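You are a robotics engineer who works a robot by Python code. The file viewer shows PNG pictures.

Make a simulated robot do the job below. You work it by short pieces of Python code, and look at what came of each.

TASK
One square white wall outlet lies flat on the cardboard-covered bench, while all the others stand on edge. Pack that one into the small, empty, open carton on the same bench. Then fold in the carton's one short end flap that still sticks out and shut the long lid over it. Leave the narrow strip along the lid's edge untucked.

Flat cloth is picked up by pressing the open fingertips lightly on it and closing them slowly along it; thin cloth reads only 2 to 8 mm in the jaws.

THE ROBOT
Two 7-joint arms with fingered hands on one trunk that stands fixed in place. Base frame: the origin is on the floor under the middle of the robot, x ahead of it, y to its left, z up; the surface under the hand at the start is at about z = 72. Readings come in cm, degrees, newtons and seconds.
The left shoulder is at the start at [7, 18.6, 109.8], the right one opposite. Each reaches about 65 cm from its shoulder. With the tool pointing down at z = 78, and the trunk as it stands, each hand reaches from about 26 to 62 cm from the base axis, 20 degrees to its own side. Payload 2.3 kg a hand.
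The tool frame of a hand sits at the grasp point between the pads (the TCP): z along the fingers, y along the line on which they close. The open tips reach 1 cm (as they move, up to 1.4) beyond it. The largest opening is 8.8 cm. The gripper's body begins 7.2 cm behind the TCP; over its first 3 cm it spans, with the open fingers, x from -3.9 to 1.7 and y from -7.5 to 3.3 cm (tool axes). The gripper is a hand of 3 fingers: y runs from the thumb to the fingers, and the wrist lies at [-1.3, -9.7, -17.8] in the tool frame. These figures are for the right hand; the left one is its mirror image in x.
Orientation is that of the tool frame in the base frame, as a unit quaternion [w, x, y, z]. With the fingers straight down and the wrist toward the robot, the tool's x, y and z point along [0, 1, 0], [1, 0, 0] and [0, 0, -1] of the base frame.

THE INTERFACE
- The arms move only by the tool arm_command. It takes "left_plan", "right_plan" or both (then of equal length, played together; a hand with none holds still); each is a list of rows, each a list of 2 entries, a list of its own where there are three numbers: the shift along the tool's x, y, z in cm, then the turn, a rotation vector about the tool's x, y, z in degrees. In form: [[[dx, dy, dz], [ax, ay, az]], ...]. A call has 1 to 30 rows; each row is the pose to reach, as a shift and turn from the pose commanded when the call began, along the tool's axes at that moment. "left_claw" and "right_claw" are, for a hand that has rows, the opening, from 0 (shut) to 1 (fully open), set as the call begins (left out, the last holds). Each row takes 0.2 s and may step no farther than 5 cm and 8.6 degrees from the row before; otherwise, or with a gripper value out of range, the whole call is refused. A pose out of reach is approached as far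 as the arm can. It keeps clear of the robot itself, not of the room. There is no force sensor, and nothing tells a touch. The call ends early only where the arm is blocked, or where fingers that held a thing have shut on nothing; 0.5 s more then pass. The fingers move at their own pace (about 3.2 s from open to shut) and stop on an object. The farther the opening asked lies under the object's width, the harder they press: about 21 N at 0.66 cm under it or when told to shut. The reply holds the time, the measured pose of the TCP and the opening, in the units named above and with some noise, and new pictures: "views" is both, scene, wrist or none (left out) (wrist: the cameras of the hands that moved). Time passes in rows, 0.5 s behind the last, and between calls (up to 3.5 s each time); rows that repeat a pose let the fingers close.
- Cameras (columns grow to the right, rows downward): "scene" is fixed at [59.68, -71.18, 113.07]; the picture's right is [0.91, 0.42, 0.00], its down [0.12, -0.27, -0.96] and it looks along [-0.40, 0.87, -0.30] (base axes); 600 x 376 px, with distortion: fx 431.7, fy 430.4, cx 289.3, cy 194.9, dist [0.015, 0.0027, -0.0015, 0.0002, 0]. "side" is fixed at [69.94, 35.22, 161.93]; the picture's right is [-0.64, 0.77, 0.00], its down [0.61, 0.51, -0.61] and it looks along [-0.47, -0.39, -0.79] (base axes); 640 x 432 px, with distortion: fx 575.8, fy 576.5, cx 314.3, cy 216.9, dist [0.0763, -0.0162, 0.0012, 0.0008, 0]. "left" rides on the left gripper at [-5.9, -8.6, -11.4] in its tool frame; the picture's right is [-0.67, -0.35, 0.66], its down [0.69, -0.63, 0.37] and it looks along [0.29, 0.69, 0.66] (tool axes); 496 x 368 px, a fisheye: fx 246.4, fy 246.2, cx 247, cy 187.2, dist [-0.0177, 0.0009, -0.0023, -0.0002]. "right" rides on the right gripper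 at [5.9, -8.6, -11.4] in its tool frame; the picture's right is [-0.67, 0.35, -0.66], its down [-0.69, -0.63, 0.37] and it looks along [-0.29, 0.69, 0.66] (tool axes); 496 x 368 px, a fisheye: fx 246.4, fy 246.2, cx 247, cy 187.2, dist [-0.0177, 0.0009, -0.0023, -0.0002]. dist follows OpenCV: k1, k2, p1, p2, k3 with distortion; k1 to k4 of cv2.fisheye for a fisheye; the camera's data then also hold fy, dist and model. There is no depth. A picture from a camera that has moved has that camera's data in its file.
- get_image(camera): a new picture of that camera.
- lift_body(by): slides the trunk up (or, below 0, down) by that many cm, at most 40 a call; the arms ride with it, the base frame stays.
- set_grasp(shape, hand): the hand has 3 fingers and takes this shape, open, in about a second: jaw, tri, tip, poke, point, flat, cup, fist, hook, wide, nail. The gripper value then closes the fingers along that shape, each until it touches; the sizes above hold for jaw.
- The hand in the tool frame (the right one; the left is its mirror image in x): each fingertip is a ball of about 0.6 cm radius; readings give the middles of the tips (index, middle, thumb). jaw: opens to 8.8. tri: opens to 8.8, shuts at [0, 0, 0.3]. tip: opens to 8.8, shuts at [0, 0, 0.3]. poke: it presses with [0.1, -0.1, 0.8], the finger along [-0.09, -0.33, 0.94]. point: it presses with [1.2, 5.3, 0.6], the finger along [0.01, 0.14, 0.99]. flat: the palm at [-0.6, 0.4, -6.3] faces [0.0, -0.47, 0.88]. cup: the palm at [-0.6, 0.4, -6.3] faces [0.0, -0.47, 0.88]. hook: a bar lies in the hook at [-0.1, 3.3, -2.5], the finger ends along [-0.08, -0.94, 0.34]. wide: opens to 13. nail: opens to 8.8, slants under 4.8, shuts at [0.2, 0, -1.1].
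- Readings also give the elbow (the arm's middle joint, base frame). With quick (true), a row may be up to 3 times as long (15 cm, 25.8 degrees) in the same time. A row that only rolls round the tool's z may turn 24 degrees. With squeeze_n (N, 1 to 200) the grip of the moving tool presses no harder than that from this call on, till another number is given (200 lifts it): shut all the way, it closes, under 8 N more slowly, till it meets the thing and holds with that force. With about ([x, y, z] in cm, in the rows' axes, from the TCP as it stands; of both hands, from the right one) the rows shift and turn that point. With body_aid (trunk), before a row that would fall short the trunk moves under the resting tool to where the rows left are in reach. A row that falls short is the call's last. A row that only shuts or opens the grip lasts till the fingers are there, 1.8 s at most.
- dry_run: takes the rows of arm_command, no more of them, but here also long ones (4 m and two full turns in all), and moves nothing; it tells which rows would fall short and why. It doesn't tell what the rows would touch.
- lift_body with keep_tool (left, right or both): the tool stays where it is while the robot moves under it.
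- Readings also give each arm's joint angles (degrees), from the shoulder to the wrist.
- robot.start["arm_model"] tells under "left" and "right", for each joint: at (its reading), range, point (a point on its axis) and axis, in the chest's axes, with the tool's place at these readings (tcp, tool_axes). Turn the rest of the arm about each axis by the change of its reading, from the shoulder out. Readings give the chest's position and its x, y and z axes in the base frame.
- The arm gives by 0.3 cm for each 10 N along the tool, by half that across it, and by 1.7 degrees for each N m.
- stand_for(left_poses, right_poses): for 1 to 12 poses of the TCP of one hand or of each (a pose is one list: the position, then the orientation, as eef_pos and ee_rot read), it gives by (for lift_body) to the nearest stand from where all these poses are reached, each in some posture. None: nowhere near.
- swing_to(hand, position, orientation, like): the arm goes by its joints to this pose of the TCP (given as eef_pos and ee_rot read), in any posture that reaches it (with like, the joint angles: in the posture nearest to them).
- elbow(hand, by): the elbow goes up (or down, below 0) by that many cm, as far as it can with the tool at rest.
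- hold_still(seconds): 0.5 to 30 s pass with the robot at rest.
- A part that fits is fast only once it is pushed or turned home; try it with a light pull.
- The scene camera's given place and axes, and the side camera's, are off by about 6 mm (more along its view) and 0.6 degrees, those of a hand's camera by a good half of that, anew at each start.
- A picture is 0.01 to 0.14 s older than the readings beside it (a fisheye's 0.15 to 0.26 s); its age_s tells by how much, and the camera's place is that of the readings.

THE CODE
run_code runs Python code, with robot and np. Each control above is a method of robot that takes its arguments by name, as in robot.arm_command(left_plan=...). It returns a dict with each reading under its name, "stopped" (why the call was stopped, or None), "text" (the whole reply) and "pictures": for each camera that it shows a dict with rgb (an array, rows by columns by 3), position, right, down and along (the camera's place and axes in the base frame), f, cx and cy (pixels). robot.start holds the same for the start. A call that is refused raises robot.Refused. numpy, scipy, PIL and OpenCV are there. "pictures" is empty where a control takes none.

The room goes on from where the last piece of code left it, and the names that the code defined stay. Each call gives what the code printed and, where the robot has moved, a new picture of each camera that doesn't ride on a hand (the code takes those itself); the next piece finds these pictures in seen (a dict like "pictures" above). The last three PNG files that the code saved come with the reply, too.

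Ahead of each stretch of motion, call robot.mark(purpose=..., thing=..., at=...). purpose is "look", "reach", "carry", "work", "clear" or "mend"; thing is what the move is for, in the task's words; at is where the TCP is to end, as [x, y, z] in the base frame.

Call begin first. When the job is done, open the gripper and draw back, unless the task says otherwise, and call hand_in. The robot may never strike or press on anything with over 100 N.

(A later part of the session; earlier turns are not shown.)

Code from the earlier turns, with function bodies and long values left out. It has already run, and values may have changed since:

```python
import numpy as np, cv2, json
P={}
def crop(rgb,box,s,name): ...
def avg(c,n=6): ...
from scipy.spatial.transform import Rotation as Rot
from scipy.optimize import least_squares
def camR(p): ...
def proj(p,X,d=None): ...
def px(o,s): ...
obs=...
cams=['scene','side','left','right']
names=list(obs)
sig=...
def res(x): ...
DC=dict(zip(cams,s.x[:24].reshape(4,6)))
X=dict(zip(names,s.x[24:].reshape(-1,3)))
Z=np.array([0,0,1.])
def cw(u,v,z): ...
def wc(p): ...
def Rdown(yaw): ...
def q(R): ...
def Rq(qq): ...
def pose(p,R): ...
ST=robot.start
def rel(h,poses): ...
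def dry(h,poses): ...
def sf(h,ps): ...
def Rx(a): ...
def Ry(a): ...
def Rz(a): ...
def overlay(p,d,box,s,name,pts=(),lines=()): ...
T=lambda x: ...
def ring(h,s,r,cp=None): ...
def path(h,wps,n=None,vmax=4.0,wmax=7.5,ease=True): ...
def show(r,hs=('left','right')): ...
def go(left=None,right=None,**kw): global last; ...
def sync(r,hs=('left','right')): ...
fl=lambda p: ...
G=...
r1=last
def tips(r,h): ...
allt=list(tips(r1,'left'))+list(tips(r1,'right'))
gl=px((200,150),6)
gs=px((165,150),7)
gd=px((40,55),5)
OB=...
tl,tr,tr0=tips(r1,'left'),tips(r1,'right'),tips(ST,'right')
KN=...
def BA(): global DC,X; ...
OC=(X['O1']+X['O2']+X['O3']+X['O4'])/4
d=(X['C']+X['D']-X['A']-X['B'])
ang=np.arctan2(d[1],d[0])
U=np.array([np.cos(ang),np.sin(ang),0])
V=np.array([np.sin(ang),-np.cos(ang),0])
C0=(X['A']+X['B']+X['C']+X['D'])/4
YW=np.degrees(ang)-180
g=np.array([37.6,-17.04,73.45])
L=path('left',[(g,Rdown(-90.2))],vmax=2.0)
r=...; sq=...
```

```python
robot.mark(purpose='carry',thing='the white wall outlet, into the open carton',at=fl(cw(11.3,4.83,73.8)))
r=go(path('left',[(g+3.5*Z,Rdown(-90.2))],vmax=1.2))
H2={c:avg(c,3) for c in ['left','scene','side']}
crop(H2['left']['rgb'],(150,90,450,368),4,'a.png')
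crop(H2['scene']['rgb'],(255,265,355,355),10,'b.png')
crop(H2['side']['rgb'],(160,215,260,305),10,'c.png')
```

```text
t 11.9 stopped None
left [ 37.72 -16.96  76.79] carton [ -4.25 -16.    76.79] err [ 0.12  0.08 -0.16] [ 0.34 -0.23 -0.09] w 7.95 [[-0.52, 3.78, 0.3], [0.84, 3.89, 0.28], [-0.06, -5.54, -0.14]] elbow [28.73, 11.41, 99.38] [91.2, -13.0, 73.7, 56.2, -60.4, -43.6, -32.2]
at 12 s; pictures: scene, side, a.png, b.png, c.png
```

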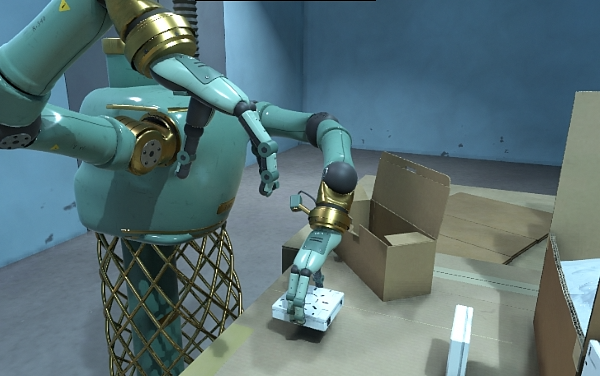

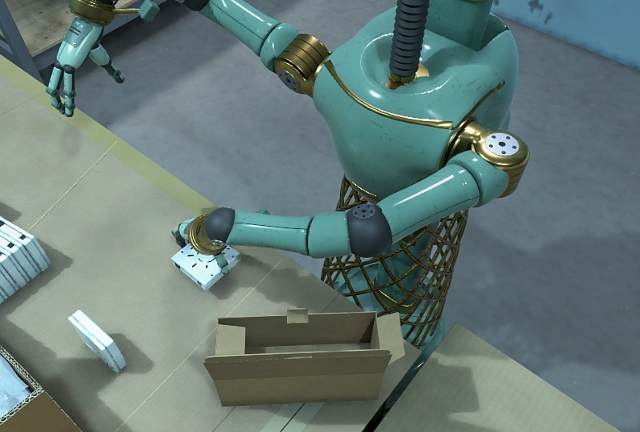

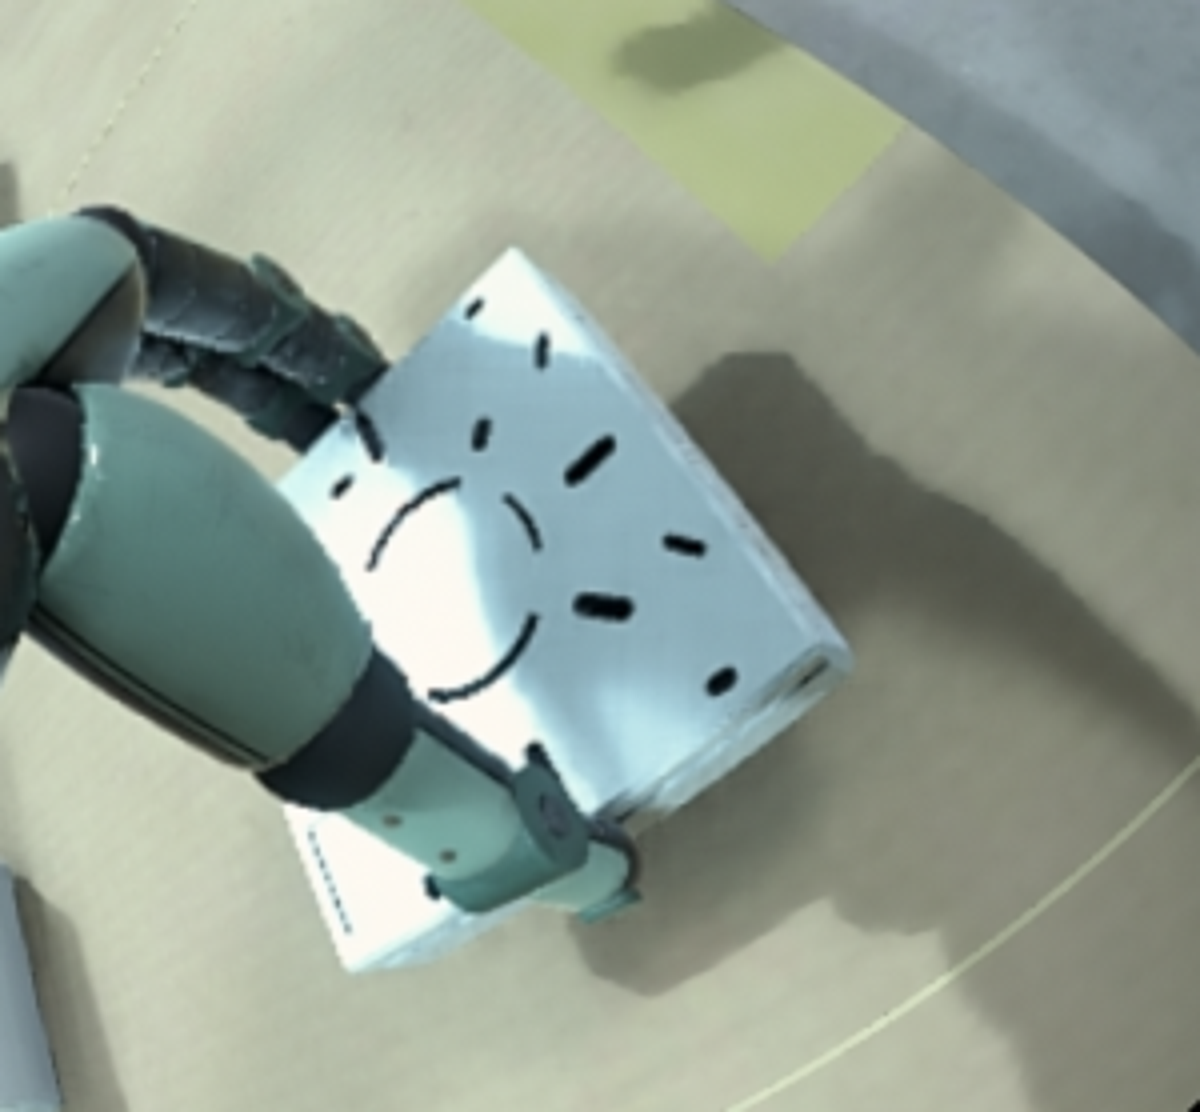

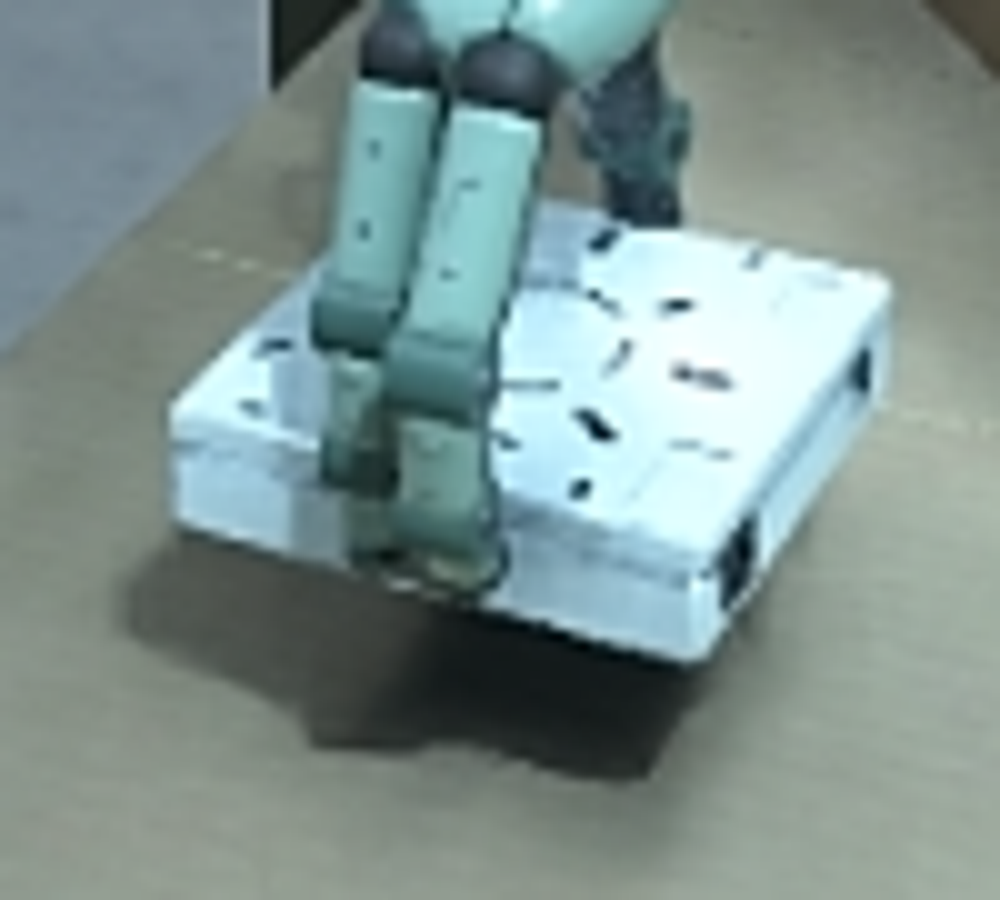

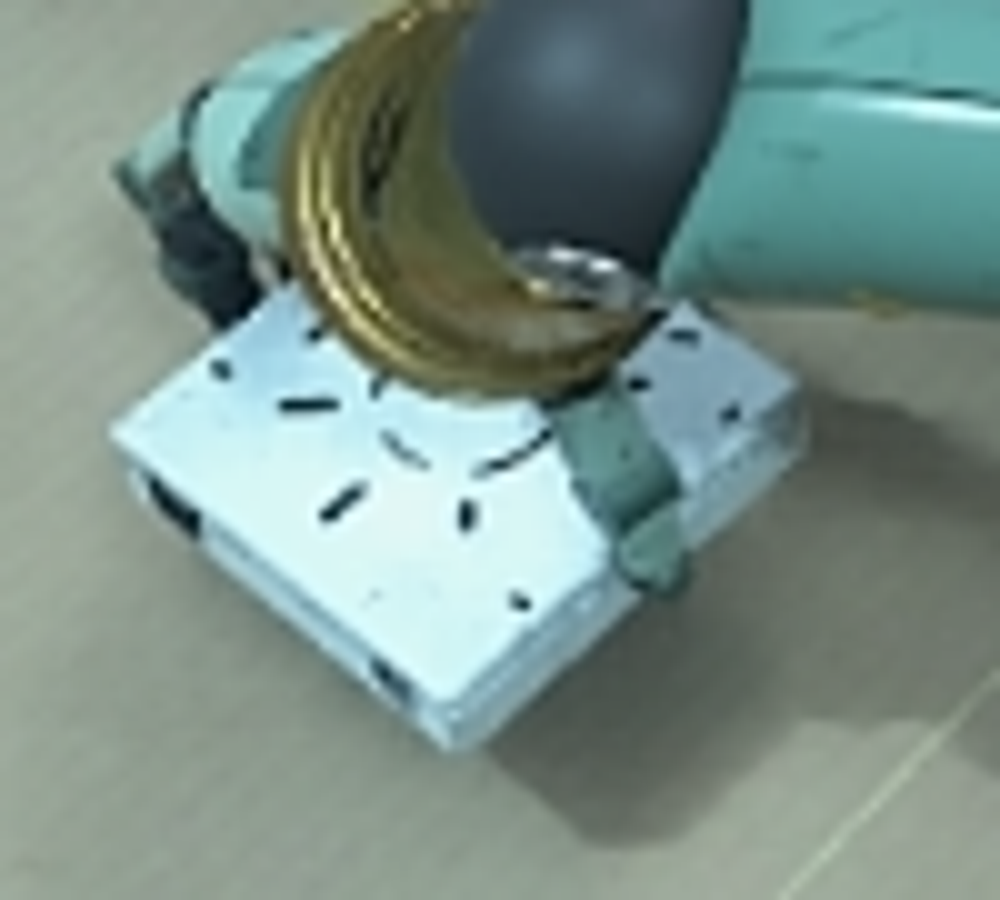

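```python
r2=last
def meas(r,h='left'): return np.array(r[h+'_eef_pos']),Rq(r[h+'_ee_rot'])
hs=4.29
OL={'O1':[-hs,hs,0],'O2':[hs,hs,0],'O3':[hs,-hs,0],'O4':[-hs,-hs,0]}
a_=px((150,90),4); b_=px((255,265),10); c_=px((160,215),10)
ob=[('left','O1',a_(514,247)),('left','O4',a_(820,645)),('left','O3',a_(350,971)),('scene','O1',b_(170,403)),('scene','O2',b_(712,548)),('scene','O3',b_(892,280)),('side','O2',c_(108,430)),('side','O3',c_(440,706)),('side','O4',c_(799,380))]
pm,Rm=meas(r2)
def ow(x,pR,pt): return pR[0]+pR[1]@(x[:3]+Rot.from_rotvec(np.radians(x[3:])).apply(pt))
s=least_squares(lambda x:np.concatenate([proj(H2[c],ow(x,(pm,Rm),OL[n]),DC[c])[0]-uv for c,n,uv in ob]),np.zeros(6)); xin=s.x; print(xin,s.fun)
Rin=Rdown(YW)@Rot.from_rotvec(np.radians([0,0,xin[5]])).as_matrix().T
def tcp_for(u,v,z): 
    p=cw(u,v,0)-Rin@np.r_[xin[:2],0]; p[2]=z; return p
ov=tcp_for(12.4,4.83,85.4); print(wc(ov))
L=path('left',[(np.array([37.8,-14.5,84.5]),Rdown(-86)),(np.array([38.8,-4,87.5]),Rdown(-68)),(ov+np.array([-1.2,-2.5,1.6]),Rin@Rz(3)),(ov,Rin)],vmax=2.6,wmax=5)
t=dry('left',L); print(len(L),t)
if 'every row is in reach' in t and abs(xin[5])<4:
    r=go(L); r3=r
    H3={c:avg(c,3) for c in ['left','scene','side']}
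    sq=[ow(xin,meas(r),OL[k]) for k in ['O1','O2','O3','O4','O1']]; rim=[X[k] for k in 'ABDCA']
    overlay(H3['left'],DC['left'],(0,0,496,368),3,'a.png',lines=[sq,rim])
    overlay(H3['scene'],DC['scene'],(310,135,470,315),6,'b.png',lines=[sq,rim])
    overlay(H3['side'],DC['side'],(195,285,415,415),6,'c.png',lines=[sq,rim])
```

```text
[ 0.05 -0.68 -0.4  -1.63 -0.   -0.01] [-0.94 -1.26  0.95  0.24 -1.14  1.15 -0.13  1.53 -0.86  1.07 -0.17  1.06 -0.06  0.23  0.84  0.01  0.26  0.45]
[11.72  4.78 85.4 ]
15 every row is in reach
left fingertips at the last pose, as now bent (base frame): [[44.6, 5.6, 85.2], [45.7, 6.4, 85.2], [38.7, 12.8, 85.6]]
t 15.9 stopped None
left [42.45  8.62 85.31] carton [11.5   4.7  85.31] err [ 0.09 -0.21 -0.09] [ 0.26 -0.02  0.16] w 7.94 [[-0.52, 3.78, 0.3], [0.79, 3.93, 0.49], [-0.08, -5.52, -0.09]] elbow [23.14, 32.13, 109.58] [124.9, 40.3, 52.4, 107.1, -74.9, -34.3, 10.8]
at 16 s; pictures: scene, side, a.png, b.png, c.png
```

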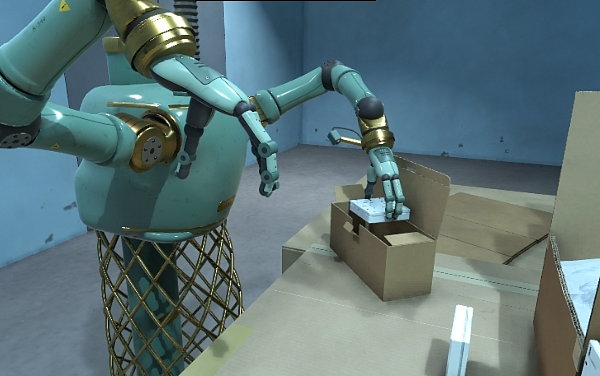

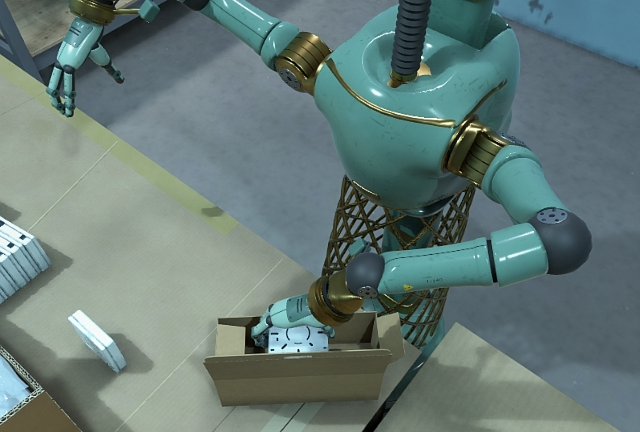

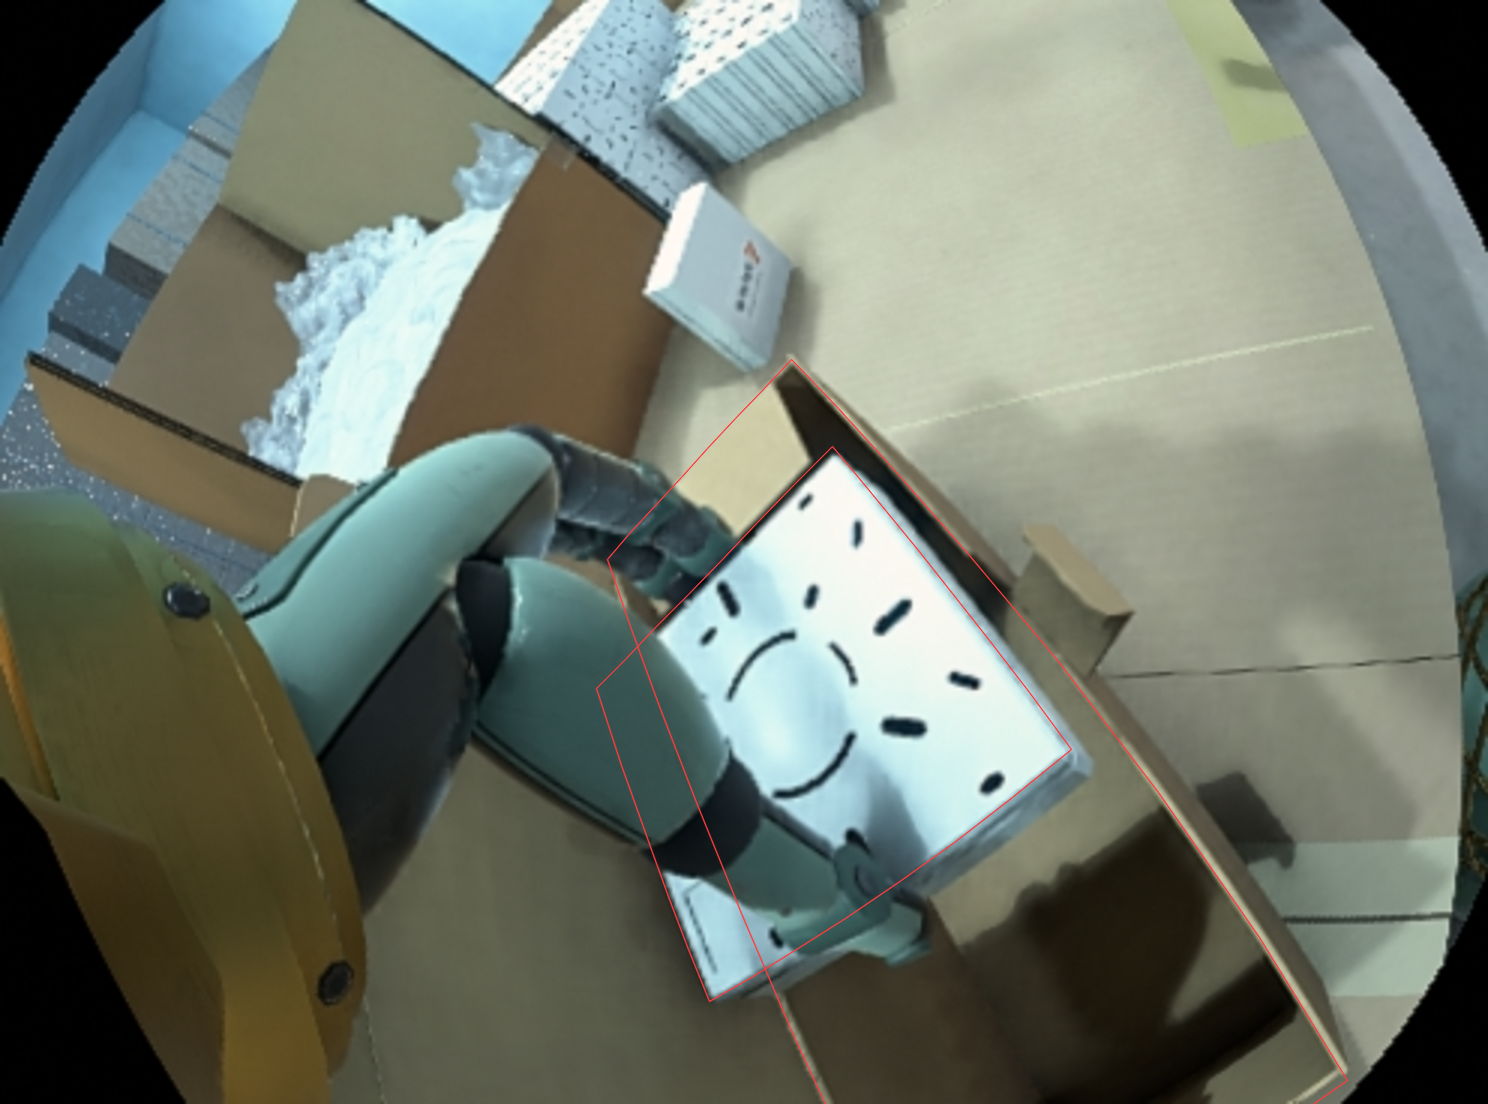

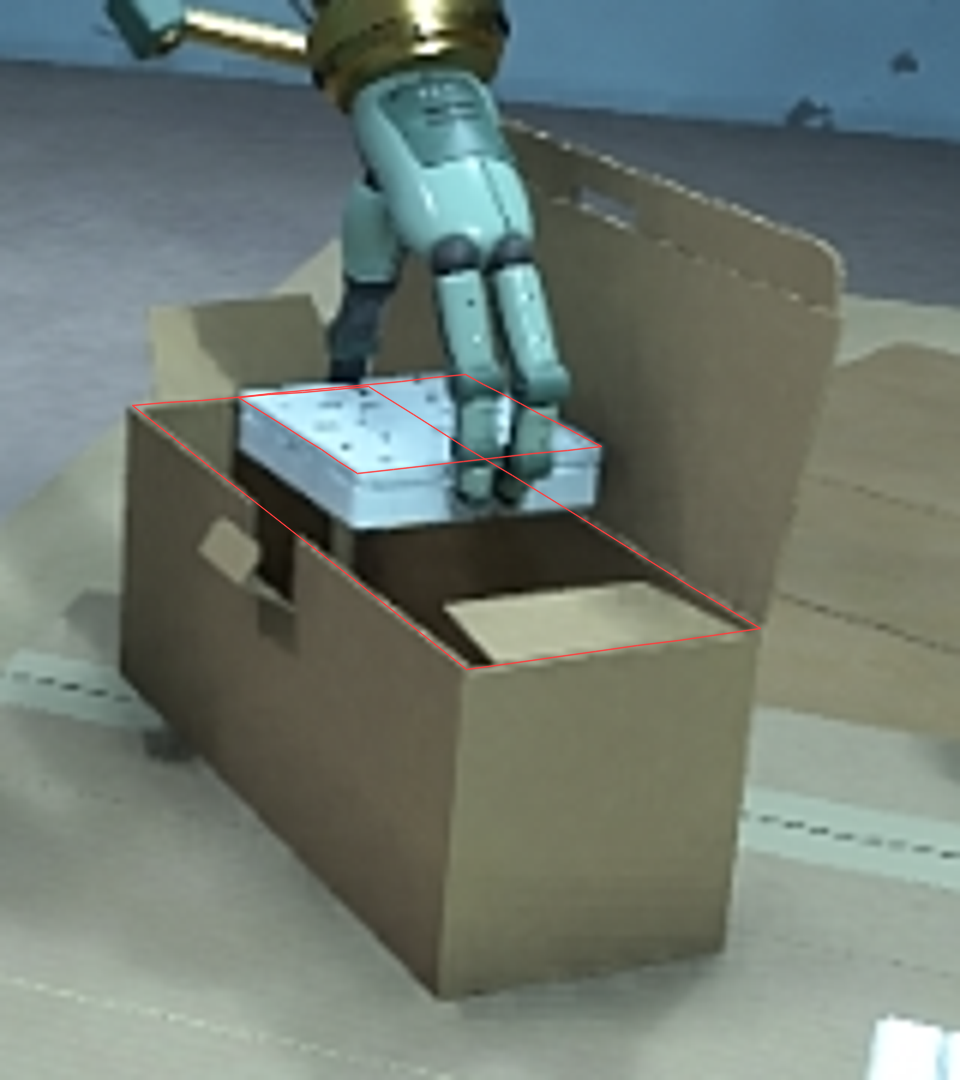

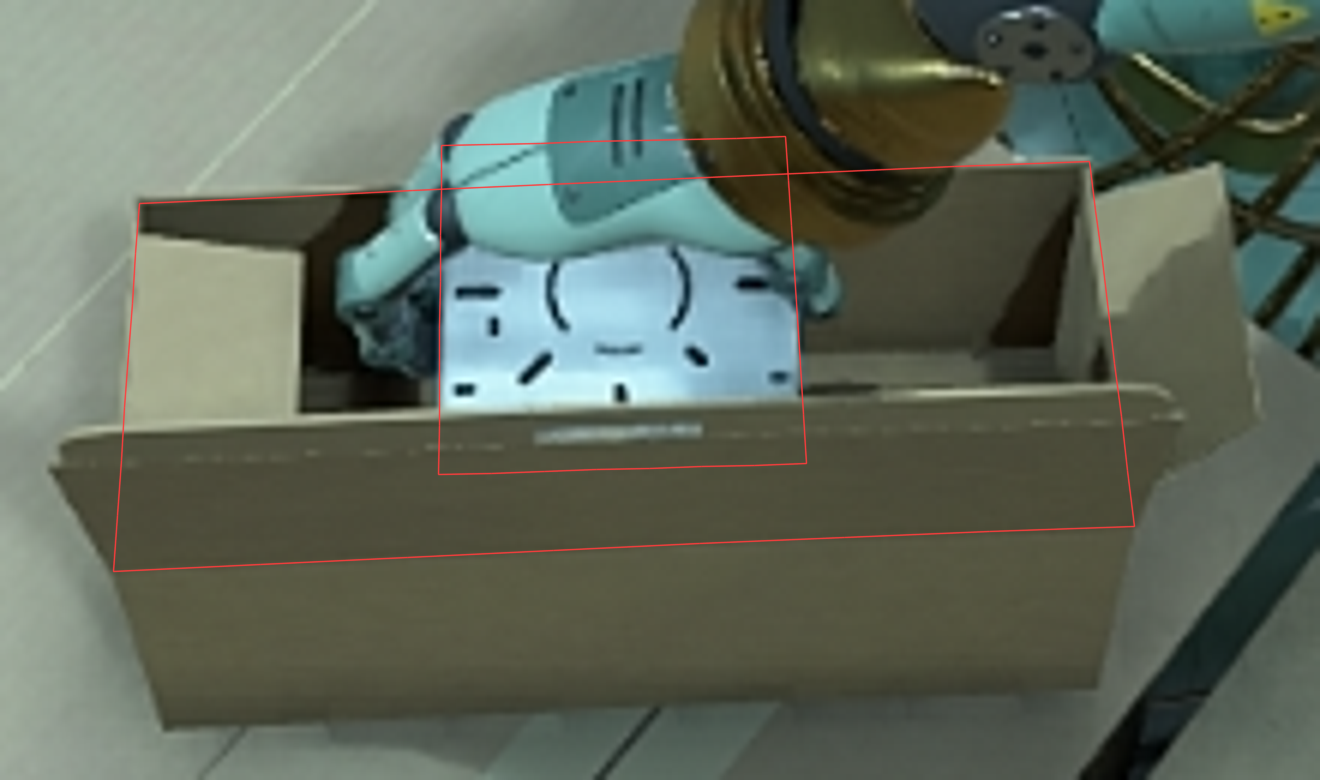

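```python
inn=tcp_for(12.8,4.88,74.0)
L=path('left',[(tcp_for(12.6,4.89,84.2),Rin),(inn,Rin)],vmax=1.2)
t=dry('left',L); print(len(L),t)
if 'every row is in reach' in t:
    r=go(L); r4=r
    H4={c:avg(c,3) for c in ['left','scene','side']}
    sq=[ow(xin,meas(r),OL[k]) for k in ['O1','O2','O3','O4','O1']]
    overlay(H4['left'],DC['left'],(0,0,496,368),3,'a.png',lines=[sq,rim])
    overlay(H4['scene'],DC['scene'],(310,135,470,315),6,'b.png',lines=[sq,rim])
    overlay(H4['side'],DC['side'],(195,285,415,415),6,'c.png',lines=[sq,rim])
```

```text
11 every row is in reach
left fingertips at the last pose, as now bent (base frame): [[44.3, 5.9, 73.8], [45.4, 6.7, 73.7], [38.3, 13.2, 74.2]]
t 18.6 stopped None
left [42.16  9.1  74.22] carton [12.05  4.81 74.22] err [ 0.03 -0.06  0.22] [ 0.26 -0.02  0.16] w 7.99 [[-0.52, 3.78, 0.3], [0.79, 3.93, 0.49], [-0.11, -5.43, -0.11]] elbow [25.75, 30.98, 104.51] [109.2, 36.4, 43.3, 105.7, -107.1, -18.0, 33.5]
at 19 s; pictures: scene, side, a.png, b.png, c.png
```

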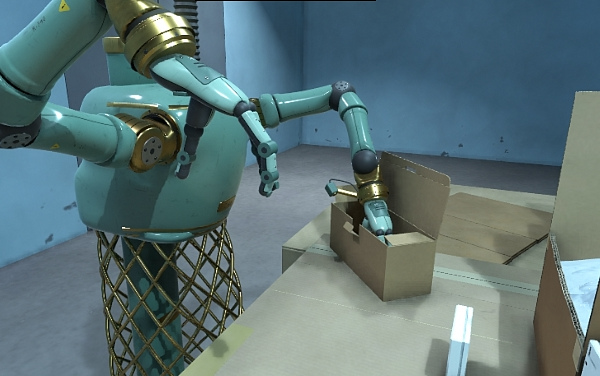

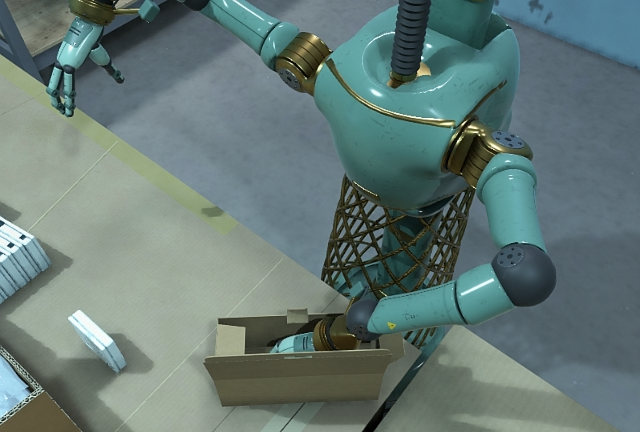

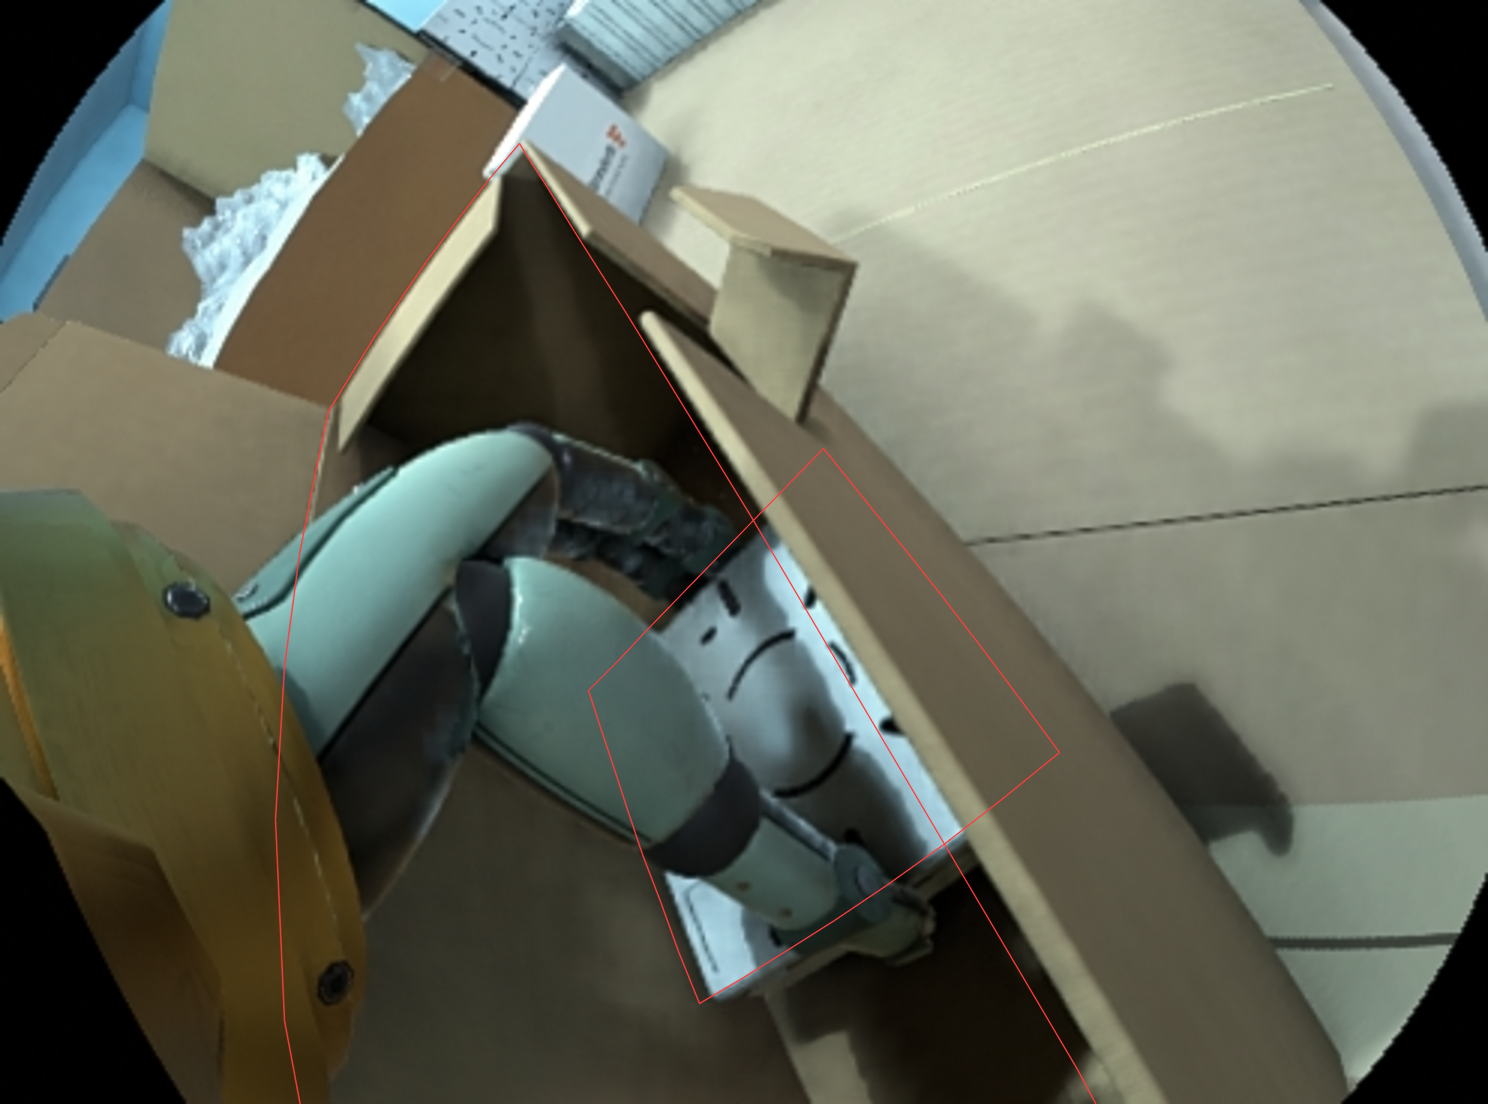

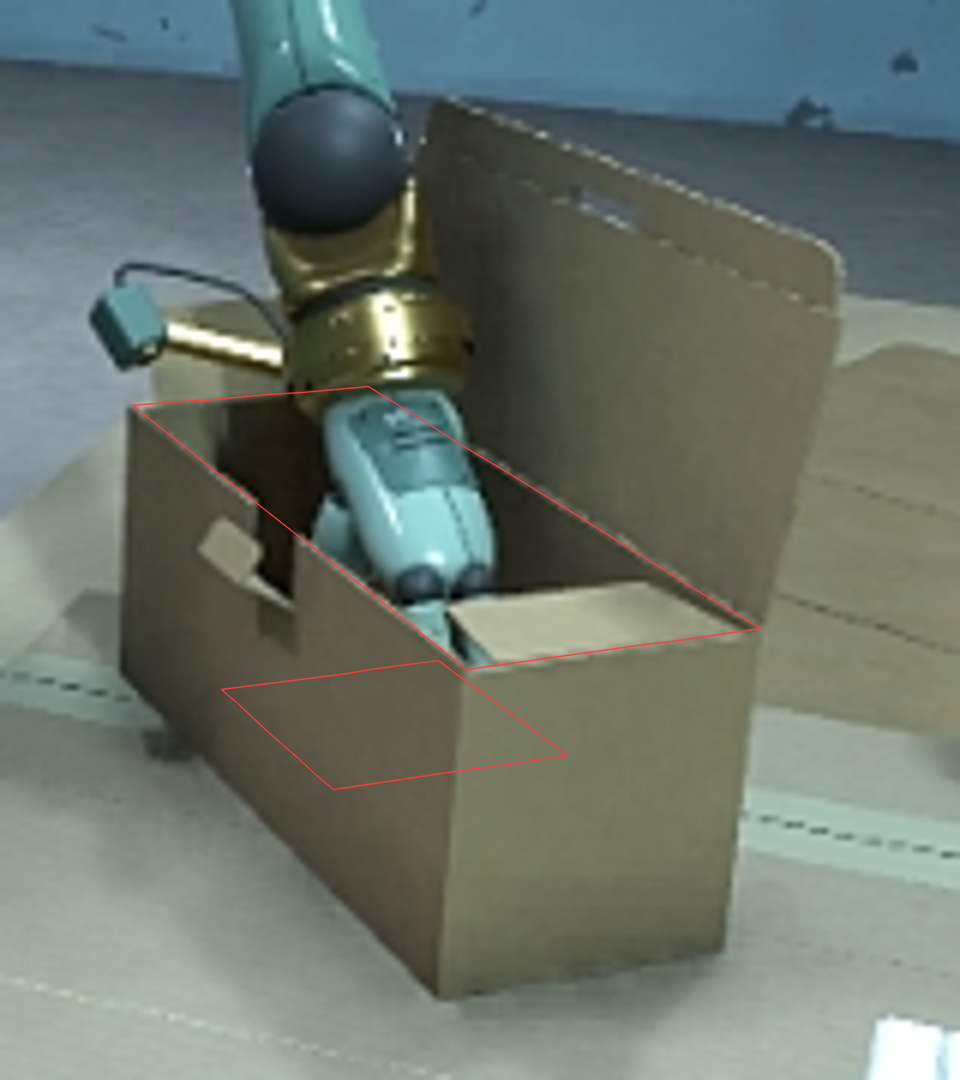

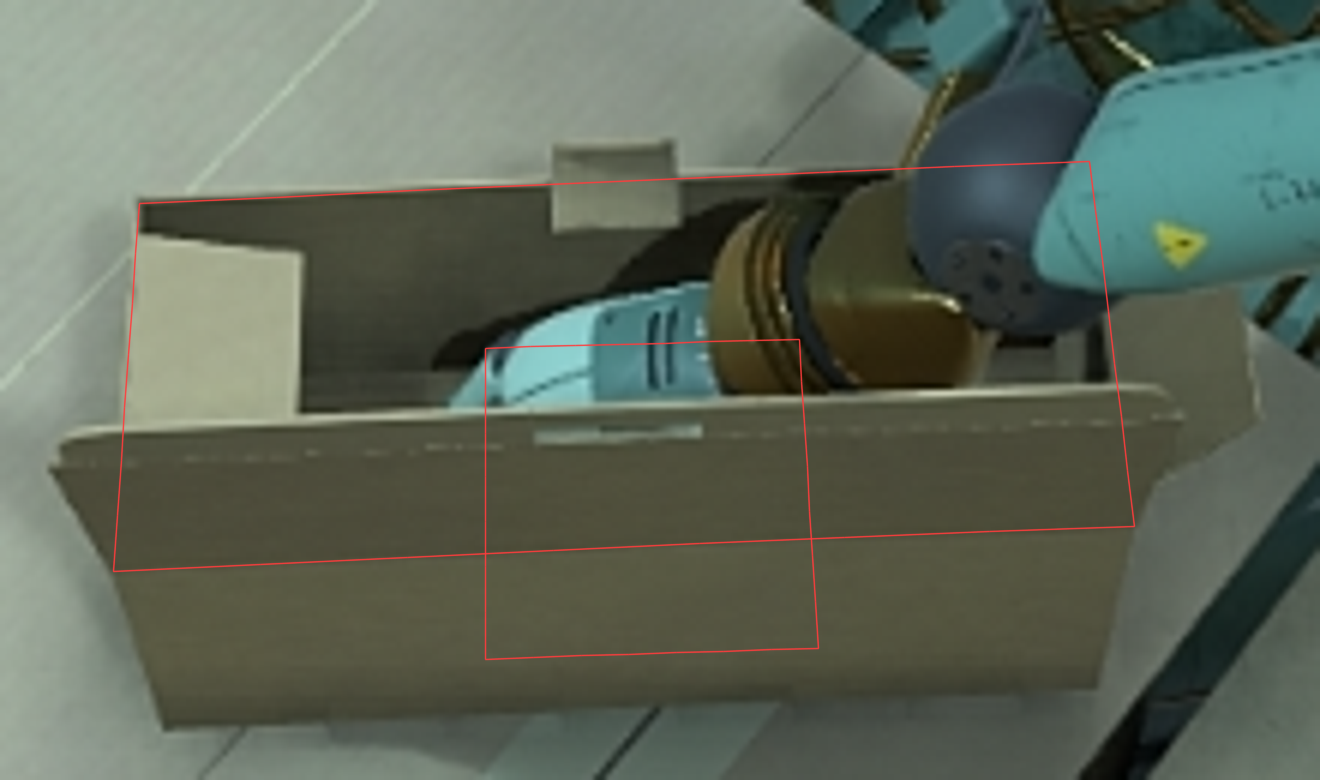

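```python
inn2=inn-0.3*Z
r=go([(inn2,Rin)])
robot.mark(purpose='clear',thing='the white wall outlet in the carton',at=fl(cw(13,4.7,82)))
r=go([(inn2,Rin)],left_claw=0.81)
H5=avg('left',2); crop(H5['rgb'],(0,0,496,368),3,'a.png')
th=np.array(r['left_fingertips'][2])
def TP(u,v,z,pitch,yaw=None):
    R=Rdown(YW if yaw is None else yaw)@Rx(-pitch); return (cw(u,v,z)-R@th,R)
print(wc(TP(28,4.8,84,30)[0]), TP(28,4.8,84,30)[1][:,2]@U)
W=[(cw(12.7,4.75,77),Rin),(cw(13.2,4.6,82),Rin),TP(22.5,4.5,87,13),TP(27.3,4.6,88.2,25),TP(29.2,4.8,86.3,31),TP(28.6,4.8,84.0,32)]
L=path('left',W,vmax=2.8,wmax=6)
print(len(L),dry('left',L))
for p,R in L: print(wc(p+R@th),wc(p+R@np.array([0.9,7.1,-3.5])),wc(p+R@np.array([4.5,-5,-11.5])))
```

```text
t 19.2 stopped None
left [42.07  8.99 73.92] carton [12.03  4.67 73.92] err [-0.06 -0.17  0.22] [0.43 0.17 0.42] w 7.99 [[-0.52, 3.78, 0.3], [0.79, 3.93, 0.49], [-0.03, -5.47, -0.01]] elbow [25.63, 30.75, 104.35] [108.7, 36.2, 43.5, 105.4, -107.9, -18.1, 34.0]
t 20.7 stopped None
left [42.24  9.08 73.82] carton [11.98  4.86 73.82] err [ 0.11 -0.08  0.12] [0.21 0.08 0.31] w 10.56 [[-0.48, 5.77, -0.31], [0.91, 5.91, -0.19], [0.04, -5.8, -0.32]] elbow [25.91, 31.09, 104.21] [108.5, 36.3, 43.5, 105.3, -108.1, -18.0, 34.1]
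[22.82  4.76 86.62] -0.49999999999999994
12 every row is in reach
left fingertips at the last pose, as now bent (base frame): [[37.3, 13.6, 90.2], [38.4, 14.4, 90.2], [31.0, 21.3, 84.0]]
[18.12  4.85 75.01] [ 5.22  5.7  78.19] [17.32  9.31 86.19]
[18.44  4.8  76.89] [ 5.54  5.66 80.07] [17.64  9.26 88.07]
[18.7   4.73 79.44] [ 5.8   5.59 82.62] [17.9   9.19 90.62]
[18.94  4.66 81.95] [ 6.04  5.52 85.13] [18.14  9.12 93.13]
[19.67  4.57 84.15] [ 6.89  5.43 87.78] [19.26  9.03 95.36]
[21.05  4.53 85.9 ] [ 8.68  5.39 90.76] [21.73  8.99 97.09]
[22.64  4.5  87.08] [10.83  5.36 93.17] [24.46  8.96 98.14]
[24.75  4.5  87.97] [13.55  5.36 95.13] [27.58  8.96 98.82]
[27.02  4.58 88.26] [16.56  5.44 96.45] [30.87  9.04 98.78]
[29.05  4.78 86.8 ] [19.5   5.64 96.03] [33.98  9.24 96.86]
[29.06  4.81 85.15] [19.77  5.67 94.65] [34.26  9.27 95.08]
[28.6  4.8 84. ] [19.35  5.66 93.53] [33.85  9.26 93.91]
at 21 s; pictures: scene, side, a.png
```

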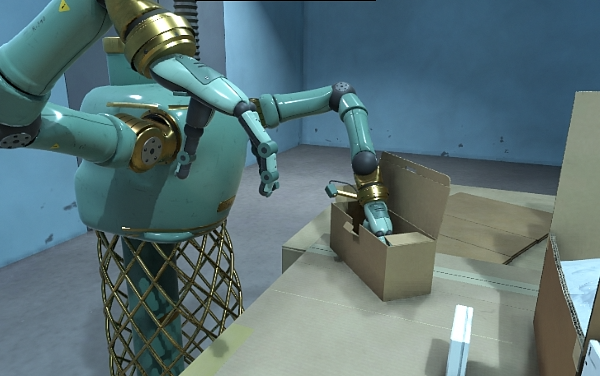

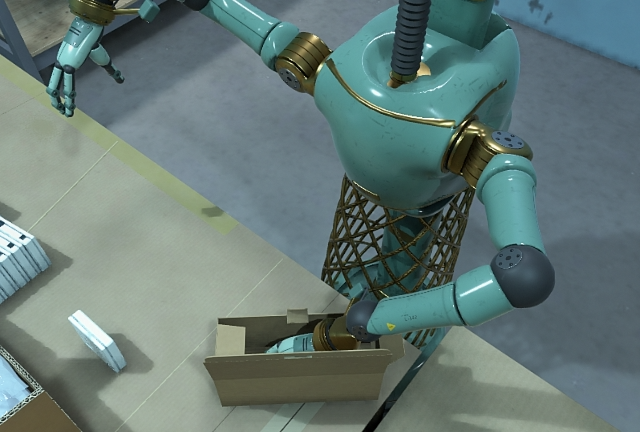

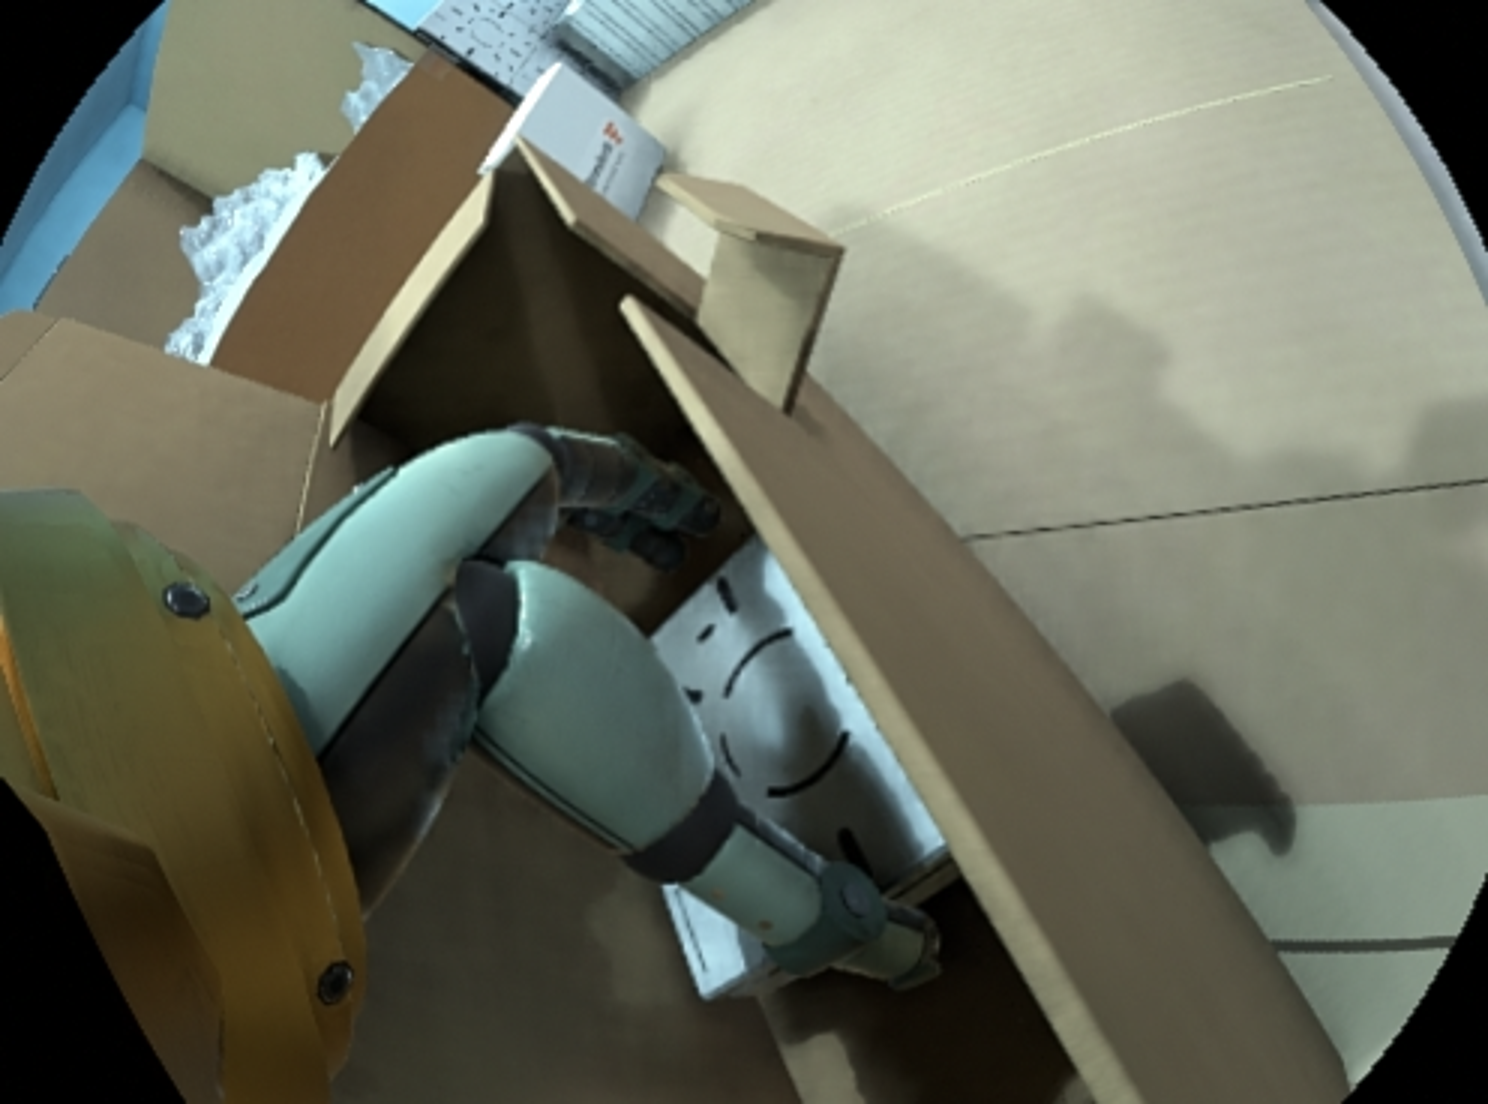

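```python
robot.mark(purpose='reach',thing='the short end flap that sticks out',at=fl(L[-1][0]))
r=go(L)
def look(r,lines=None,boxes=((300,110,470,315),(195,265,445,415))):
    Hh={c:avg(c,3) for c in ['left','scene','side']}; lines=[rim] if lines is None else lines
    overlay(Hh['left'],DC['left'],(0,0,496,368),3,'a.png',lines=lines)
    overlay(Hh['scene'],DC['scene'],boxes[0],6,'b.png',lines=lines)
    overlay(Hh['side'],DC['side'],boxes[1],5,'c.png',lines=lines)
    return Hh
H6=look(r)
```

```text
t 23.5 stopped None
left [34.55 17.49 86.91] carton [23.38  4.82 86.91] err [ 0.13 -0.06  0.11] [ 0.15  0.3  -0.1 ] w 10.55 [[-0.48, 5.77, -0.31], [0.91, 5.91, -0.19], [0.04, -5.8, -0.32]] elbow [4.42, 40.81, 93.44] [142.9, 110.7, 38.2, 135.9, -76.6, -35.6, -27.1]
at 24 s; pictures: scene, side, a.png, b.png, c.png
```

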